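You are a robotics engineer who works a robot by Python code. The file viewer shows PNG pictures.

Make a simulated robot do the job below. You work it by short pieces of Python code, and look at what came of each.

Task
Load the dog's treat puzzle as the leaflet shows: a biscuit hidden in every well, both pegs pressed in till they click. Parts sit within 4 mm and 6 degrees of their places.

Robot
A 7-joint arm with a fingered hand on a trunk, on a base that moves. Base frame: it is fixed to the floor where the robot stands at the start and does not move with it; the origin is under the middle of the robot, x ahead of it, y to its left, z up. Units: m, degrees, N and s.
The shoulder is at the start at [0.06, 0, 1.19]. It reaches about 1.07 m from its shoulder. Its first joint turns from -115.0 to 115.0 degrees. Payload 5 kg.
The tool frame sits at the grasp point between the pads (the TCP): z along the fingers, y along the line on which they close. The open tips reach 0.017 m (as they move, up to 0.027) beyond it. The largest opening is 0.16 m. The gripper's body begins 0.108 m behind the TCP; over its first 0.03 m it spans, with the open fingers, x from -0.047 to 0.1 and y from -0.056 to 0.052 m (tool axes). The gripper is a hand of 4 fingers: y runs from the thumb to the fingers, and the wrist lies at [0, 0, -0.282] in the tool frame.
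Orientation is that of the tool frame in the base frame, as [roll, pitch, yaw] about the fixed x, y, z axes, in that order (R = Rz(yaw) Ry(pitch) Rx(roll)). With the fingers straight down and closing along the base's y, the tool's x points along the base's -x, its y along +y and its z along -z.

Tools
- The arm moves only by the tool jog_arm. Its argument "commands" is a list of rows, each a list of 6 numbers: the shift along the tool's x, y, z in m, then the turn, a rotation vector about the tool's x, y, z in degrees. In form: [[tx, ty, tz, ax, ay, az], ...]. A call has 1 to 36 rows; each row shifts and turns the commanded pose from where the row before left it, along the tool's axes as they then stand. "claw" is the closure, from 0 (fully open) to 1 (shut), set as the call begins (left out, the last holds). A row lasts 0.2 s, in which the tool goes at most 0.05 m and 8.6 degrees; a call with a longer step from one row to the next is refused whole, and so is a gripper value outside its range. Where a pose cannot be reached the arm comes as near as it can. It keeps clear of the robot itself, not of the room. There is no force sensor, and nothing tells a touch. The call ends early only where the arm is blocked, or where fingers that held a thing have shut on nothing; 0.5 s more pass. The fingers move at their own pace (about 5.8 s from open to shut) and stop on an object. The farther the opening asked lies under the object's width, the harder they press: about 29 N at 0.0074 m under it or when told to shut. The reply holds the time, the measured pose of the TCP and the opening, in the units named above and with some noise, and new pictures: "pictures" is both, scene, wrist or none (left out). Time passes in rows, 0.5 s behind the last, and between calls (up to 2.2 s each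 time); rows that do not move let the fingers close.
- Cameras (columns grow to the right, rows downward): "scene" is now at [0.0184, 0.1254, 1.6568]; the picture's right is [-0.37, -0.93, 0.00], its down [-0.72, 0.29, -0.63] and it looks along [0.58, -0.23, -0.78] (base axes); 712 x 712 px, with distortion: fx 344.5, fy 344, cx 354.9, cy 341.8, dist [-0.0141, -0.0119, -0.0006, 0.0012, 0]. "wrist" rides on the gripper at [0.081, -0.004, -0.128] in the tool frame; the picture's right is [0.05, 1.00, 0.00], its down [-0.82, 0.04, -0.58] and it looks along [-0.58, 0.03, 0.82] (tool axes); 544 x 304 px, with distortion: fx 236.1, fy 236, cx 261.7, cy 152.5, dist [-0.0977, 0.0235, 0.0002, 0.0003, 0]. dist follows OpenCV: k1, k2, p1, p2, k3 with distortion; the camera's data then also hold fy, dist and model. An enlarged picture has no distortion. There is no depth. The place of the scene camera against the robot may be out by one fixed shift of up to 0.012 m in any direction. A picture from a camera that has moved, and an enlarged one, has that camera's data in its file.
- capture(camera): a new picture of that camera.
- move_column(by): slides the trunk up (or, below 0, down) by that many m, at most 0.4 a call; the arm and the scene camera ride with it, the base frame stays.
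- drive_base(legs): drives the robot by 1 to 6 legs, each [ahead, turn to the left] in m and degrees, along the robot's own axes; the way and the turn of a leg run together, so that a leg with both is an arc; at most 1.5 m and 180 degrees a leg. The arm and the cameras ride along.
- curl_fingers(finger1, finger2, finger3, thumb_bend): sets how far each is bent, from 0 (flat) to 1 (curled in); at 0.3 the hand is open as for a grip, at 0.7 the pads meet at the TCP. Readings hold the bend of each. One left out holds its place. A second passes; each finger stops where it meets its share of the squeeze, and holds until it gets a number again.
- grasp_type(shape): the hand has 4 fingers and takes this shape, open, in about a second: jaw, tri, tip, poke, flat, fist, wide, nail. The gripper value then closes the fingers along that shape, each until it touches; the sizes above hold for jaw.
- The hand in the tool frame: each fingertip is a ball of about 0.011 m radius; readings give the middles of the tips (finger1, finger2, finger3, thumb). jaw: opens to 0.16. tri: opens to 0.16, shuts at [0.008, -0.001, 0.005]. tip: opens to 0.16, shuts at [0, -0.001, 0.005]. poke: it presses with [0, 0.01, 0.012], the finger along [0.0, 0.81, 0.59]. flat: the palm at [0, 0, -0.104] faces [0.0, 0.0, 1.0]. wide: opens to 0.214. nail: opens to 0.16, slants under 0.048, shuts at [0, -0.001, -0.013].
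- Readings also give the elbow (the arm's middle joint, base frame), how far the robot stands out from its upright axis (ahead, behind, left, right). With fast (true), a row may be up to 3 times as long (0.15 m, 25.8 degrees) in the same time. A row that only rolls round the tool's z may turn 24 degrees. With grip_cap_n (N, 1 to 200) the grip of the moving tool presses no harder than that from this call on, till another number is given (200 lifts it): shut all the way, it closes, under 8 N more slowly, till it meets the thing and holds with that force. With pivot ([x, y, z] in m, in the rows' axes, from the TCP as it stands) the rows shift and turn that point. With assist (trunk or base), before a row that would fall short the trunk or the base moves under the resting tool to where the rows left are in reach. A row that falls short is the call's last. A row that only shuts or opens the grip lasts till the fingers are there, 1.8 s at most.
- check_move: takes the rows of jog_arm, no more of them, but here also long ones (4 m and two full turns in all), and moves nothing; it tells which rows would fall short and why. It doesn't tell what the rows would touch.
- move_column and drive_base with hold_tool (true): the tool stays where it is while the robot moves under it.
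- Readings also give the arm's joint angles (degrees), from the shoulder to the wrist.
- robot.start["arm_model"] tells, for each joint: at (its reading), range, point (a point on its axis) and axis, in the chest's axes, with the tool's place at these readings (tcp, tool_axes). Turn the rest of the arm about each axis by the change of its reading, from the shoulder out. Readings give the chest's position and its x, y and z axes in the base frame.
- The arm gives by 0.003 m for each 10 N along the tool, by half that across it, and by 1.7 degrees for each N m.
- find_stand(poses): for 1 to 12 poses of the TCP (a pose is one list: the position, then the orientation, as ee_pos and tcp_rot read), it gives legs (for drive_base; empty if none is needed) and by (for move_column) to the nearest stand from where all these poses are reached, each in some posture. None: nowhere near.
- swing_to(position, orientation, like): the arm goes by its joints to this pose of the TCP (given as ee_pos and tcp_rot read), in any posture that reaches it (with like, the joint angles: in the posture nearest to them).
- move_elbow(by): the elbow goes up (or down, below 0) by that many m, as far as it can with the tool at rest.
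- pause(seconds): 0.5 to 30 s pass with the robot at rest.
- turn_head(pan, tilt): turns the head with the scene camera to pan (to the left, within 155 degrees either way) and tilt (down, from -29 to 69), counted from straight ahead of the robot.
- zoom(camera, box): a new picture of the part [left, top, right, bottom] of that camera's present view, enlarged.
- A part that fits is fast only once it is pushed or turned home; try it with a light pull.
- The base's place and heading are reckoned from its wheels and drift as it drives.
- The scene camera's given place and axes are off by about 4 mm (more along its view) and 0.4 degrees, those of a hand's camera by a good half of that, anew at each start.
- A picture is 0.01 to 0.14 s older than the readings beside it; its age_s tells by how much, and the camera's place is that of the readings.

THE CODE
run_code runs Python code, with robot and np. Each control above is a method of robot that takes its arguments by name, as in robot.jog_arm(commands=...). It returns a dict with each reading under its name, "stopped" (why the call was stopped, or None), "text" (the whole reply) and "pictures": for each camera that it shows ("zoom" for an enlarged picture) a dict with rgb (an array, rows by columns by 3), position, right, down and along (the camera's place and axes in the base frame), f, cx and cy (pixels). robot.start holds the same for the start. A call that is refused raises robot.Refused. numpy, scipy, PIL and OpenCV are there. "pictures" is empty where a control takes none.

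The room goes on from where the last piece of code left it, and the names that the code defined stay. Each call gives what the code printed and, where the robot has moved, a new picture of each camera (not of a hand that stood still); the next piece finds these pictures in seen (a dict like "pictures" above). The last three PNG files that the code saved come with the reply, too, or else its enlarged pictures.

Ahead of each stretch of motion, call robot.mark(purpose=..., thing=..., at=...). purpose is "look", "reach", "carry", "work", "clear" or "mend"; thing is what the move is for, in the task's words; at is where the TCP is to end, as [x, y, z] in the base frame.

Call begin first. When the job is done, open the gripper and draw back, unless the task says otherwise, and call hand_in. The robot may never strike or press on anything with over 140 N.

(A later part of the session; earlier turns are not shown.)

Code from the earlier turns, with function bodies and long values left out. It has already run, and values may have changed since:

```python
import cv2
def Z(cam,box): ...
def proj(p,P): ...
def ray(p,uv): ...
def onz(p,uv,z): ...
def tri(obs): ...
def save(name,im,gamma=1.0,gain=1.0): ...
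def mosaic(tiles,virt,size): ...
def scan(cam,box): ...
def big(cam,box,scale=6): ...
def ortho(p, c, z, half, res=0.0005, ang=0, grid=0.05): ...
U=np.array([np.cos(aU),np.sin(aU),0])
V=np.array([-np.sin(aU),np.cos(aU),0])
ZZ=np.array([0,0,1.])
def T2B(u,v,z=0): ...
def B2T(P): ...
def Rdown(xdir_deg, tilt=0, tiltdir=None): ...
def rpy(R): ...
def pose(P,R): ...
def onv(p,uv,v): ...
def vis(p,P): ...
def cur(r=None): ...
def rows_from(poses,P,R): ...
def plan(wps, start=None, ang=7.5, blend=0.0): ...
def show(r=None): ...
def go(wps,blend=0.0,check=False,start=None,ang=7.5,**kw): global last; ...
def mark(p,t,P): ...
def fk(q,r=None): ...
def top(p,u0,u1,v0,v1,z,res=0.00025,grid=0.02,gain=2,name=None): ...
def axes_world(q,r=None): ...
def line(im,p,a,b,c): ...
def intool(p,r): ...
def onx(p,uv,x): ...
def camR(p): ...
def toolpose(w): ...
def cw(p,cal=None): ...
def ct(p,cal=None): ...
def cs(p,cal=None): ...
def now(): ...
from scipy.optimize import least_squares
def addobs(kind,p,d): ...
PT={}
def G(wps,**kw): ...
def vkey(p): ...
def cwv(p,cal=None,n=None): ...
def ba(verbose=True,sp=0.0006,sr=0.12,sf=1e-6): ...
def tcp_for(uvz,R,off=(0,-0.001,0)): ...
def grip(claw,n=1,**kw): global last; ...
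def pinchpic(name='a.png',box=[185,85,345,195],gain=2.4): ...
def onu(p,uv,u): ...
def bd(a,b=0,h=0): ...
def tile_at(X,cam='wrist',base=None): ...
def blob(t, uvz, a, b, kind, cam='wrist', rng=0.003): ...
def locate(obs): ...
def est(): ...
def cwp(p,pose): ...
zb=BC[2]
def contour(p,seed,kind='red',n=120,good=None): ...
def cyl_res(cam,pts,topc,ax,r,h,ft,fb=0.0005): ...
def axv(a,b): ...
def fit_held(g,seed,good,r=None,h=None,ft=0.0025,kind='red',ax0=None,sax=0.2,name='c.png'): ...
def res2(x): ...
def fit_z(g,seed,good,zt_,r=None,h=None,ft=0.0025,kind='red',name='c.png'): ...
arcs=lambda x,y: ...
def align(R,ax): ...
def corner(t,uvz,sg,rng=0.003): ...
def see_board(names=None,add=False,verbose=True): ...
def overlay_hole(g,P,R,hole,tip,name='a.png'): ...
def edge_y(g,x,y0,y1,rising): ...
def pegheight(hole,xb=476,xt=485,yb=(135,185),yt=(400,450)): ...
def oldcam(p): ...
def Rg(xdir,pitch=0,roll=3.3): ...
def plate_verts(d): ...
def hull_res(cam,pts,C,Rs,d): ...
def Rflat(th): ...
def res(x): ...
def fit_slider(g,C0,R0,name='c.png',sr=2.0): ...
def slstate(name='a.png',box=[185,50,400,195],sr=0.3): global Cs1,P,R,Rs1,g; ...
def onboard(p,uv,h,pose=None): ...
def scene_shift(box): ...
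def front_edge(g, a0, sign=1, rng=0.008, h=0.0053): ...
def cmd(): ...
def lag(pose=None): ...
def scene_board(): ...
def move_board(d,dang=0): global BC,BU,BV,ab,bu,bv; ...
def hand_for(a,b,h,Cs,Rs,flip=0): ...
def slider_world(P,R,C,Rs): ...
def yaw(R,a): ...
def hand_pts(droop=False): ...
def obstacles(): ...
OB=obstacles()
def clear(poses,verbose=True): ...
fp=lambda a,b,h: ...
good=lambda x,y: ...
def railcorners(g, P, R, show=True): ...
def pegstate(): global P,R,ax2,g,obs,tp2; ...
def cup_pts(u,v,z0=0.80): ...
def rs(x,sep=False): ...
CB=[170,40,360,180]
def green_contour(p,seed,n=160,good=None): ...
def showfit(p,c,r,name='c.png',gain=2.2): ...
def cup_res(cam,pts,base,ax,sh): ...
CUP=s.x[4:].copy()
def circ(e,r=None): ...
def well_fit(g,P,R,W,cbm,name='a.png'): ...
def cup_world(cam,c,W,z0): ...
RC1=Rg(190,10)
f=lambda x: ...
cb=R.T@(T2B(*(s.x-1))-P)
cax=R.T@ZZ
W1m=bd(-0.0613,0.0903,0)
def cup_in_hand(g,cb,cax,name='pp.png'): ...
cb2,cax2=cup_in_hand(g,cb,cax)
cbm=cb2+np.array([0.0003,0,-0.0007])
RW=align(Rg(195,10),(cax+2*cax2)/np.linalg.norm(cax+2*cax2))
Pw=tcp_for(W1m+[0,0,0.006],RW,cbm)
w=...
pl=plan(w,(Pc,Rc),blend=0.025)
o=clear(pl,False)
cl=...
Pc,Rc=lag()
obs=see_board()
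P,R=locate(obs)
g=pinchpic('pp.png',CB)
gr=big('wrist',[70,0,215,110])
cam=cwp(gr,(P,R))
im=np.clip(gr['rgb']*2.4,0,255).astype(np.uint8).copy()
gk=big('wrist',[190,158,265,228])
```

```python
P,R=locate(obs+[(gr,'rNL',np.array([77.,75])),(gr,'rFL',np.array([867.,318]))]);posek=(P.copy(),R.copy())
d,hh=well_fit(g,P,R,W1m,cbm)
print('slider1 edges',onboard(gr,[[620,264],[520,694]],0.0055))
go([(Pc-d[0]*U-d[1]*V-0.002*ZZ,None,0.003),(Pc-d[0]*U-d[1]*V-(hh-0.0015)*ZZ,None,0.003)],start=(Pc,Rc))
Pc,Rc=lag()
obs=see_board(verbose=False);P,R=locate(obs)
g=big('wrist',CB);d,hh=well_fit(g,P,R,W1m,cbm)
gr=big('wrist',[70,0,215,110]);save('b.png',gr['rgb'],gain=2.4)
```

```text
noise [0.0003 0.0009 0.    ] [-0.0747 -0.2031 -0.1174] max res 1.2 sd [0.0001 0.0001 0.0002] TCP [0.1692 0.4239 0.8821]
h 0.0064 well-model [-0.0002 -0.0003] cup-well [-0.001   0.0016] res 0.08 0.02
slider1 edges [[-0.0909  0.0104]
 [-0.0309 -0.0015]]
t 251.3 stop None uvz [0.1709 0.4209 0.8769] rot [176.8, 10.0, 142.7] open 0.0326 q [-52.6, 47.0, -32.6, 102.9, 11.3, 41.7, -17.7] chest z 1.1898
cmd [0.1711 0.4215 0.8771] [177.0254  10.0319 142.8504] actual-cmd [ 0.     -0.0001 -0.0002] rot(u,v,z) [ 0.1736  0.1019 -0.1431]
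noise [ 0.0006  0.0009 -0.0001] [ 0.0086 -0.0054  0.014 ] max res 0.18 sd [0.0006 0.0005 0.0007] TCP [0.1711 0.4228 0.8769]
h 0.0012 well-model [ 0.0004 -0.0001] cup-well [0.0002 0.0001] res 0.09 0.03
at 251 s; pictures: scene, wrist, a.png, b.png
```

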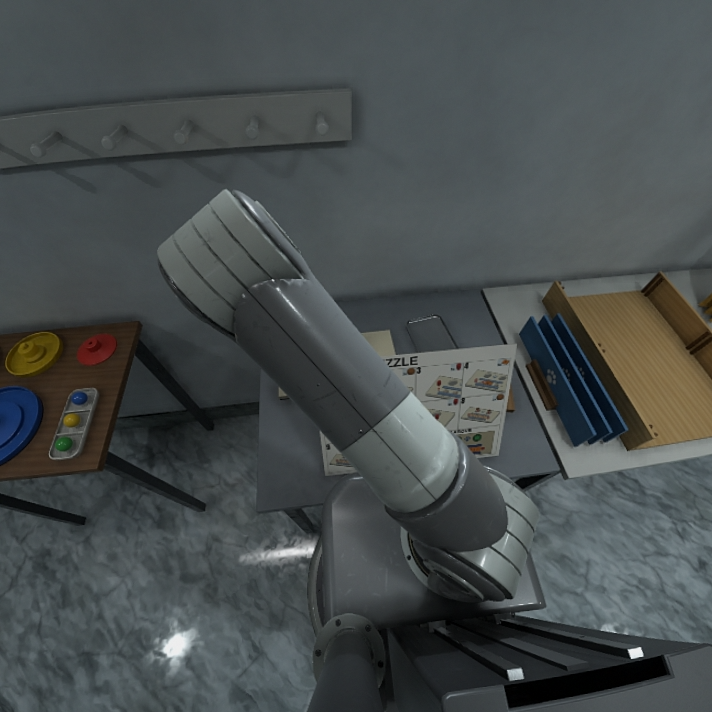

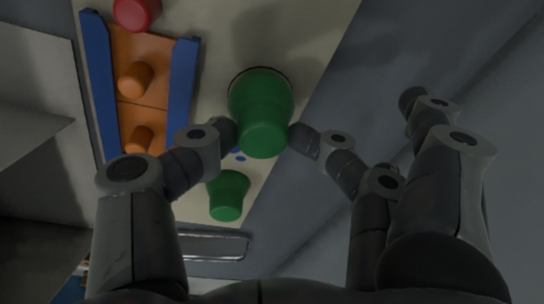

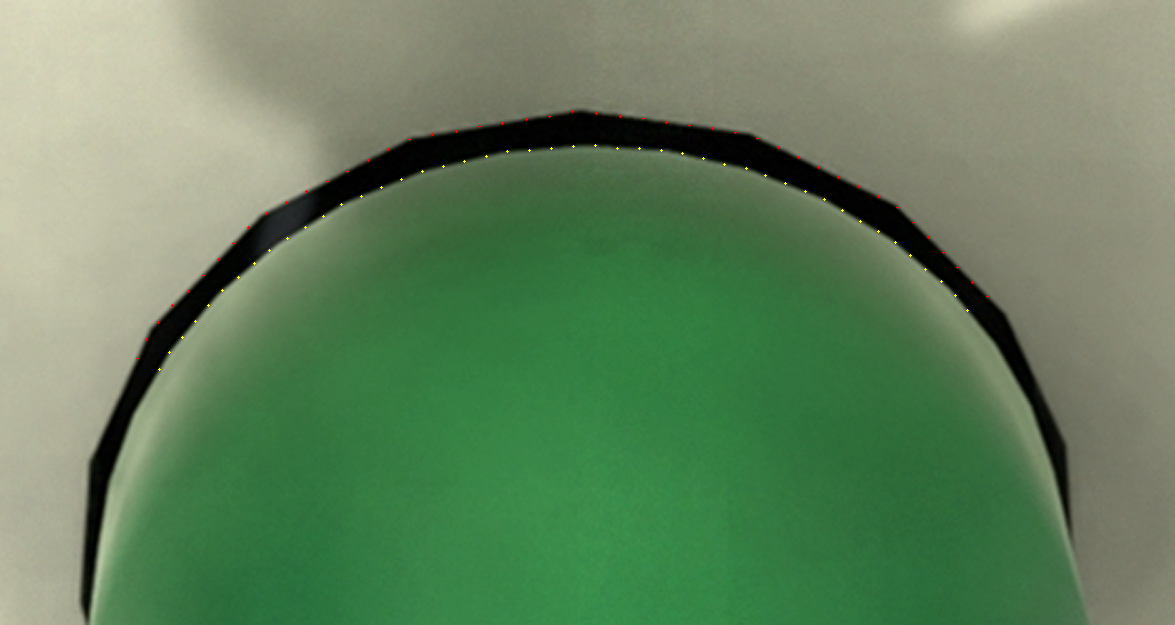

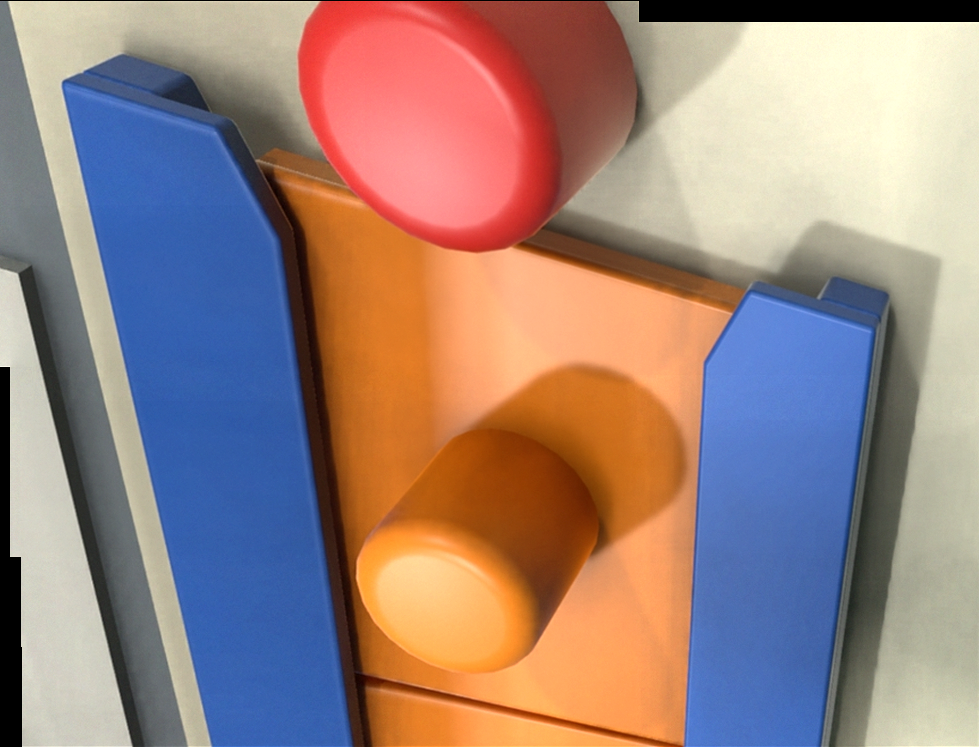

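```python
go([(Pc-0.0001*U-0.004*ZZ,None,0.002),(Pc-0.0001*U-0.007*ZZ,None,0.003)],start=(Pc,Rc))
Pc,Rc=lag();P,R=est()
hh=B2T(P+R@cbm)[2]-zb;print(hh)
if hh<-0.0042:
    hc=B2T(Pc+Rc@cbm)[2]-zb
    go([(Pc-(0.0155+hc)*ZZ,None,0.003)],start=(Pc,Rc))
    Pc,Rc=lag();P,R=est();print(B2T(P+R@cbm)-W1m)
g=pinchpic('pp.png',CB)
```

```text
t 252.3 stop None uvz [0.1706 0.4211 0.8718] rot [176.8, 10.0, 142.7] open 0.0326 q [-52.4, 47.7, -32.1, 102.8, 11.8, 41.0, -17.5] chest z 1.1898
cmd [0.171  0.4213 0.87  ] [177.0373  10.0188 142.8434] actual-cmd [-0.0001 -0.0001  0.0021] rot(u,v,z) [ 0.2174  0.0379 -0.1112]
-0.0035387649323164183
at 252 s; pictures: scene, wrist, pp.png
```

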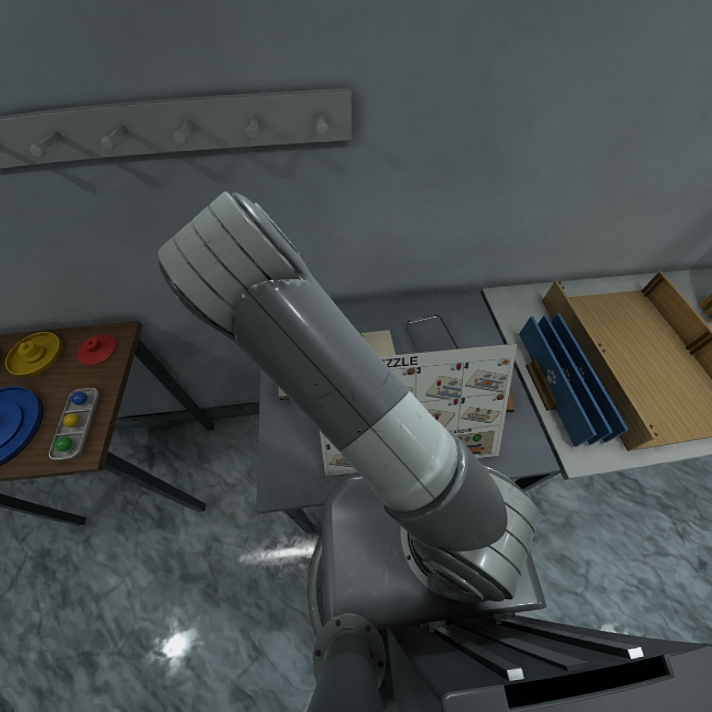

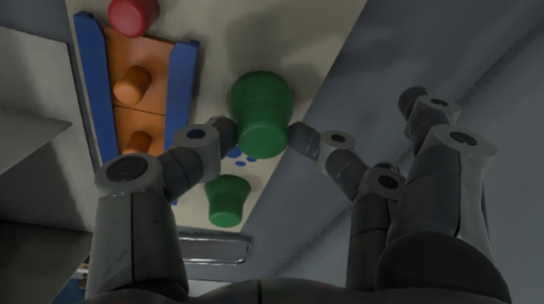

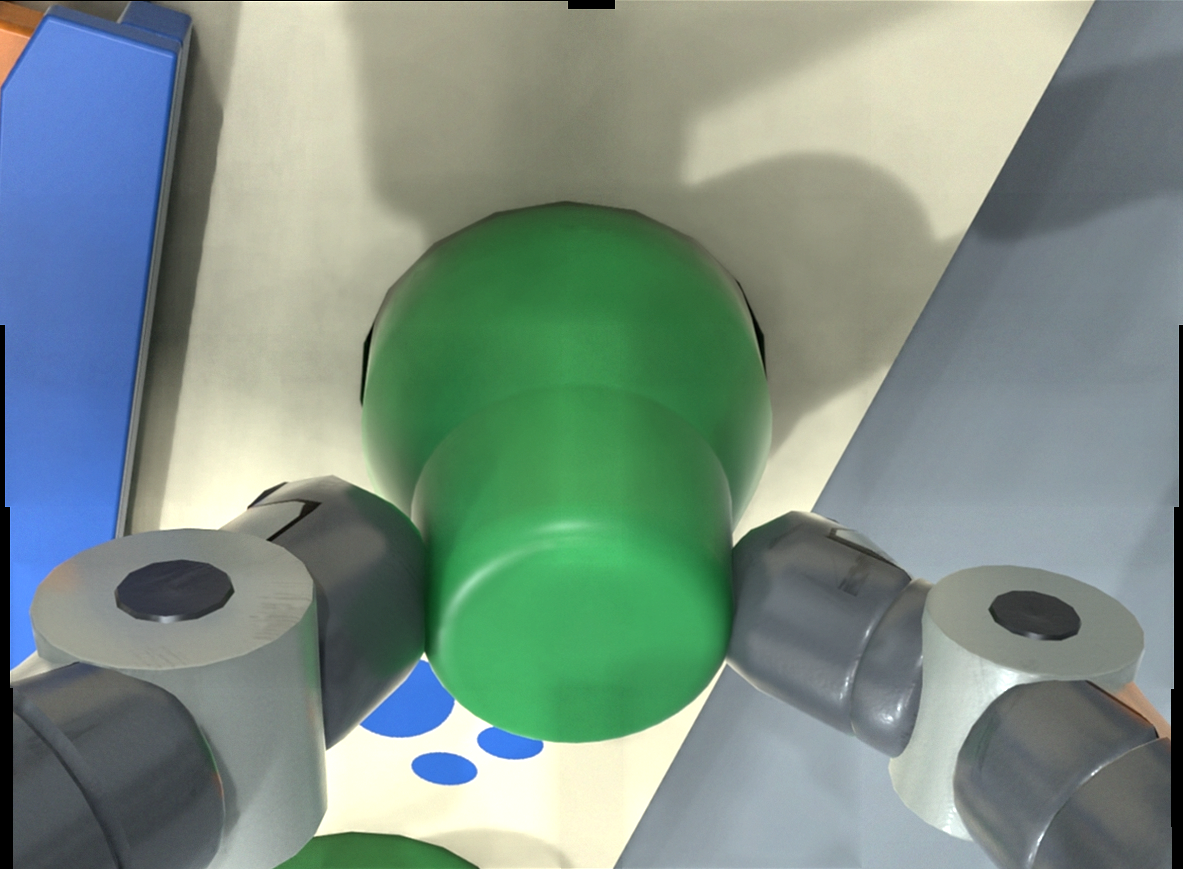

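```python
obs=see_board(verbose=False);P,R=locate(obs+[(g,'rFL',np.array([178.,56]))]);hh=B2T(P+R@cbm)[2]-zb;print(hh)
hc=B2T(Pc+Rc@cbm)[2]-zb
go([(Pc-(0.0155+hc)*ZZ,None,0.003)],start=(Pc,Rc))
Pc,Rc=lag();obs=see_board(verbose=False);P,R=locate(obs);print(B2T(P+R@cbm)-W1m)
g=pinchpic('pp.png',CB)
```

```text
noise [-0.0002  0.0021 -0.0011] [ 0.0233 -0.0006 -0.0069] max res 0.31 sd [0.0001 0.0002 0.0003] TCP [0.1694 0.4223 0.8715]
-0.004253163619114542
t 253.3 stop None uvz [0.1696 0.4218 0.8628] rot [176.8, 10.1, 142.7] open 0.0326 q [-51.9, 48.6, -31.5, 102.5, 12.3, 40.1, -17.4] chest z 1.1899
cmd [0.1711 0.4215 0.8607] [177.1557  10.0356 142.9252] actual-cmd [-0.0008  0.0003  0.0016] rot(u,v,z) [ 0.3139  0.0699 -0.2116]
noise [0.0001 0.0015 0.0004] [-0.0474 -0.0668 -0.0531] max res 0.75 sd [0.0004 0.0003 0.0005] TCP [0.17   0.4228 0.8622]
[-0.0004  0.0001 -0.0135]
at 253 s; pictures: scene, wrist, pp.png
```

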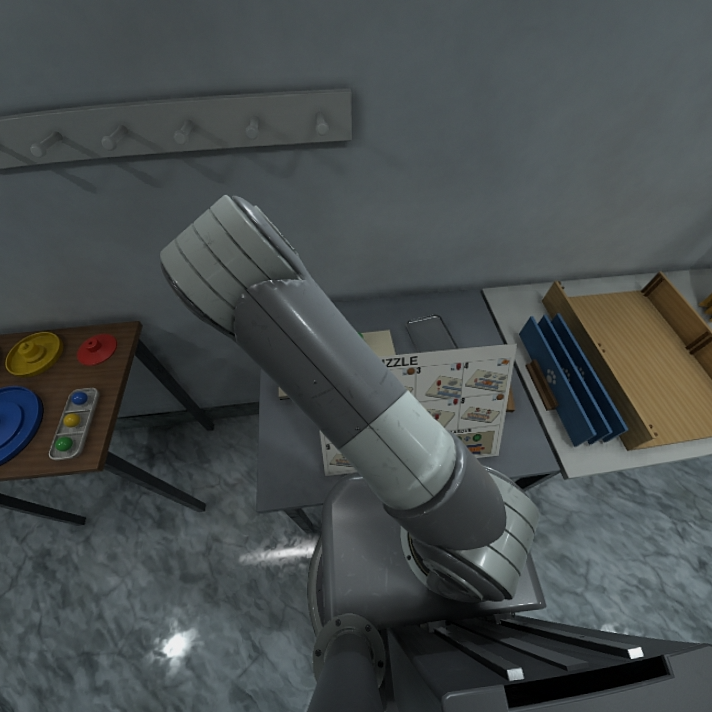

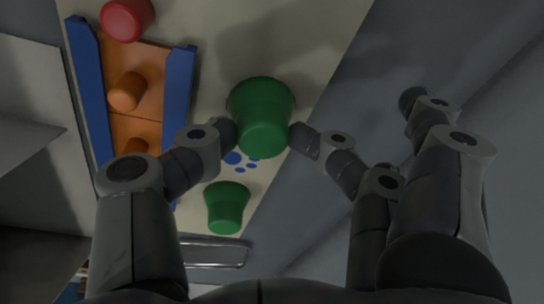

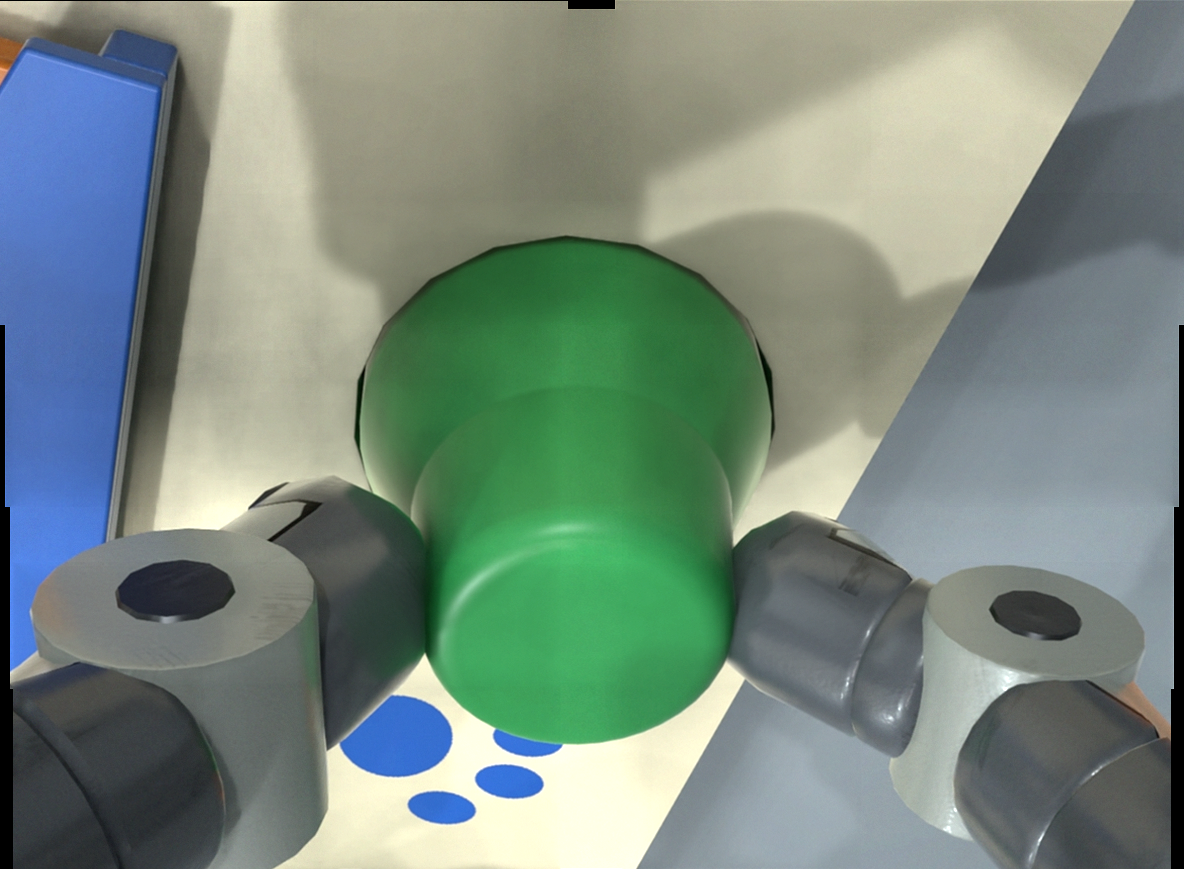

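```python
Pe=T2B(0.165,0.415,0.99);Re=Rg(192,0)
mark('clear','near cup',Pe)
grip(0.69,grip_cap_n=15)
Pc,Rc=lag();obs=see_board(verbose=False);P,R=locate(obs)
g_rel=pinchpic('pp.png',CB);pose_rel=(P.copy(),R.copy())
gk2=big('wrist',[190,170,265,245])
w=[(Pc+0.04*ZZ,None,0.02),(Pe,Re,0.012)]
pl=plan(w,(Pc,Rc),blend=0.01);o=clear(pl[1:],False);print(len(pl),o)
assert min(v[0] for v in o.values())>0.03
go(w,start=(Pc,Rc),blend=0.01,claw=0.0)
Pc,Rc=lag();obs=see_board();P,R=locate(obs)
```

```text
t 254.8 stop None uvz [0.1699 0.4219 0.8598] rot [176.7, 10.0, 142.7] open 0.0504 q [-51.9, 48.7, -31.4, 102.5, 12.5, 39.9, -17.3] chest z 1.1898
[-0.0007, 0.0354, 0.0061] [-0.0003, -0.0372, 0.0042] [0.04, 0.58, 0.05, 0.57]
cmd [0.1709 0.4213 0.8605] [177.0829  10.0408 142.9275] actual-cmd [-0.0005  0.0005 -0.0005] rot(u,v,z) [ 0.3006  0.1193 -0.1883]
noise [0.0008 0.001  0.    ] [ 0.0062 -0.0063  0.0155] max res 0.16 sd [0.0006 0.0005 0.0006] TCP [0.1706 0.4228 0.8601]
10 {'leaflet': (0.106, 8, [0.0, -0.06, -0.05]), 'props': (0.143, 0, [0.0, -0.06, -0.05]), 'blue': (0.575, 0, [-0.04, -0.04, -0.12]), 'wall': (0.051, 0, [-0.03, 0.12, -0.02]), 'cupW2': (0.091, 0, [0.0, -0.03, 0.0]), 'knobs': (0.055, 0, [0.0, -0.04, -0.02])}
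t 257.3 stop None uvz [0.1653 0.4131 0.9903] rot [176.5, 0.1, 140.0] open 0.1586 q [-49.4, 32.7, -33.2, 104.3, 9.1, 54.1, -24.6] chest z 1.1897
cmd [0.1652 0.415  0.99  ] [176.6911  -0.0166 139.7135] actual-cmd [ 0.0006 -0.0012 -0.    ] rot(u,v,z) [ 0.1508 -0.0796  0.3354]
paw d [-0.0001 -0.0012]
p1 d [-0.0001 -0.0013]
p2 d [-0.     -0.0013]
p3 d [-0.0002 -0.0013]
p4 d [-0.0001 -0.0013]
bdFR d [-0.0011 -0.0008]
noise [0.0006 0.001  0.0008] [-0.0025 -0.0547 -0.1   ] max res 1.17 sd [0.0003 0.0003 0.0007] TCP [0.1659 0.4156 0.9904]
at 257 s; pictures: scene, wrist, pp.png
```

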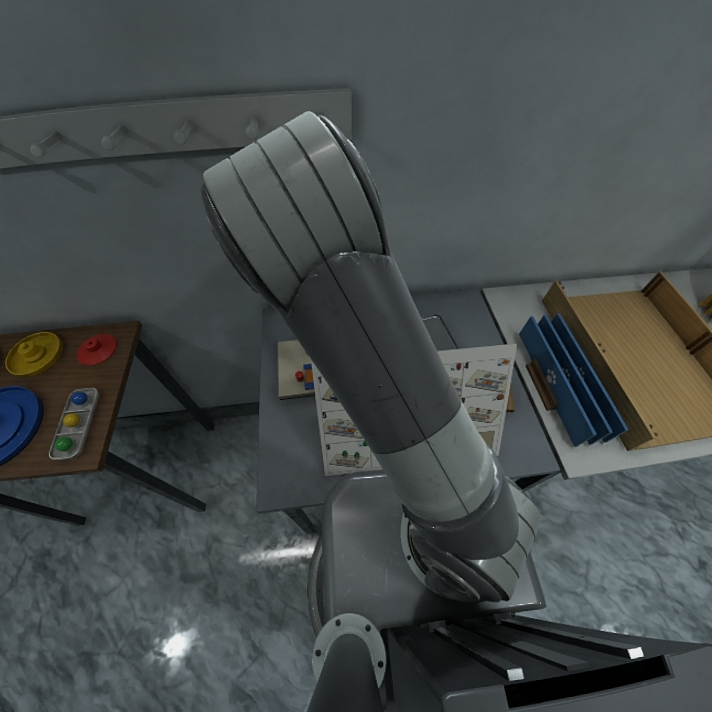

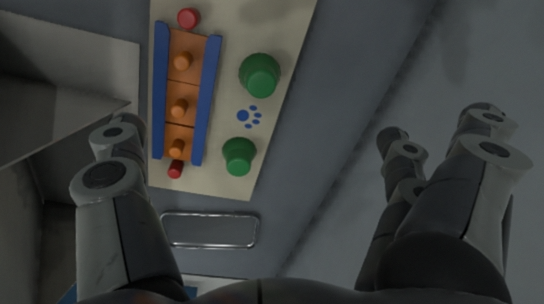

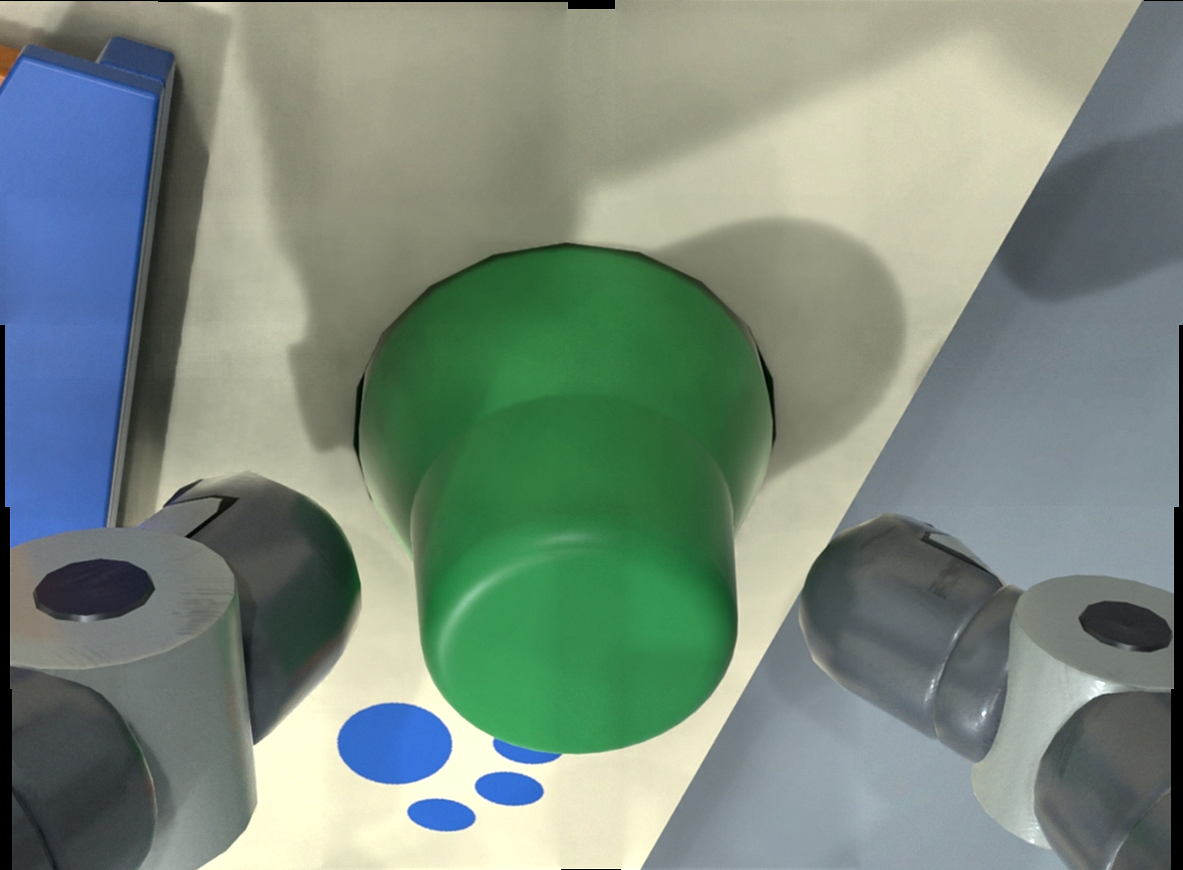

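```python
gf=big('wrist',[135,0,305,195]);cam=cwp(gf,(P,R));im=np.clip(gf['rgb']*2.0,0,255).astype(np.uint8).copy()
def ring(a,b,h,r,col=(0,255,255)):
    for t in np.linspace(0,6.283,28): cv2.circle(im,tuple(np.round(proj(cam,T2B(*bd(a+r*np.cos(t),b+r*np.sin(t),h)))[0]).astype(int)),1,col,-1)
for a in (-0.106,0.106): ring(a,0,0.025,0.0098);ring(a,0,0,0.0103,(255,255,0))
for a in (-0.061,0,0.061): ring(a,0,0.026,0.0085)
for a in (-0.0613,0.0613): ring(a,0.0903,0.0536-0.0142,0.0165);ring(a,0.0903,0,0.027,(255,255,0))
save('a.png',im)
for k in ('rNL','rFL','rNR','rFR'): print(k,proj(cam,T2B(*PT[k])))
```

```text
rNL [[138.0439 143.972 ]]
rFL [[566.4771 264.2827]]
rNR [[ 137.6336 1013.1011]]
rFR [[ 442.5925 1064.0235]]
at 257 s; pictures: a.png
```

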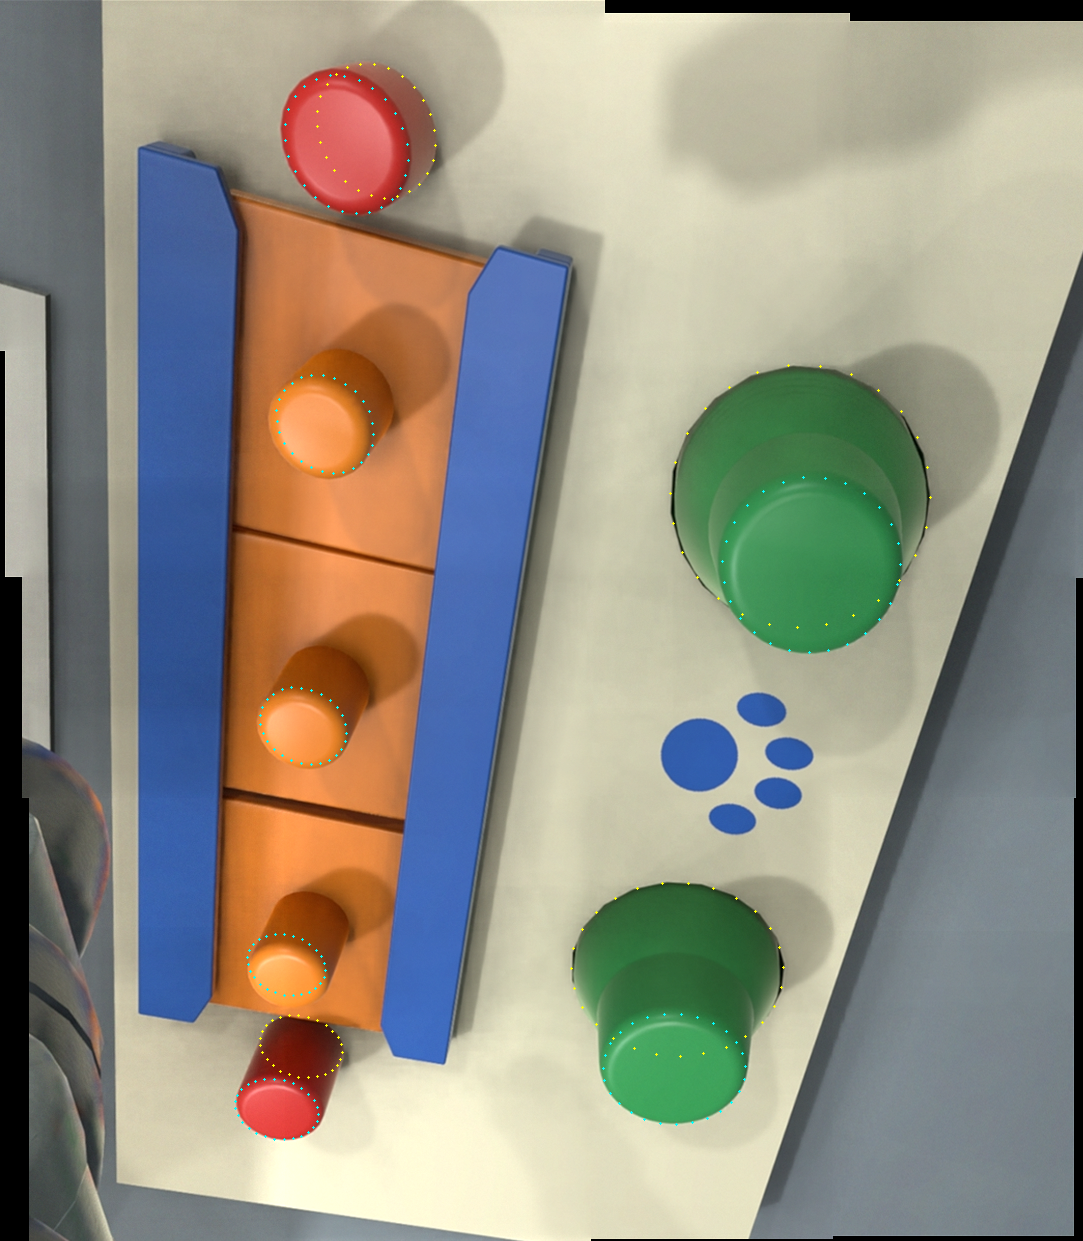

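```python
save('a.png',scene_shift([250,260,640,520]),gain=1.5)
```

```text
at 257 s; pictures: a.png
```

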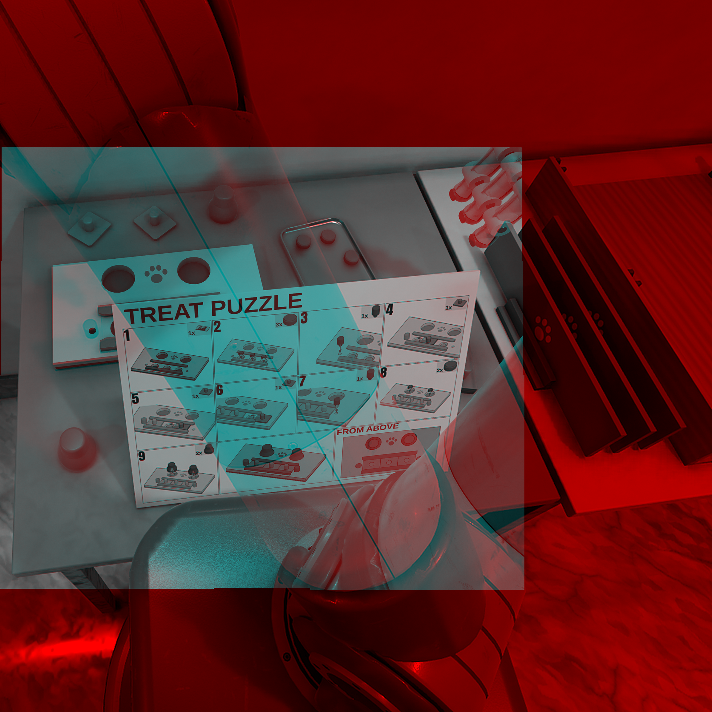

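Request:
hand_in()

```text
Handed in.
```

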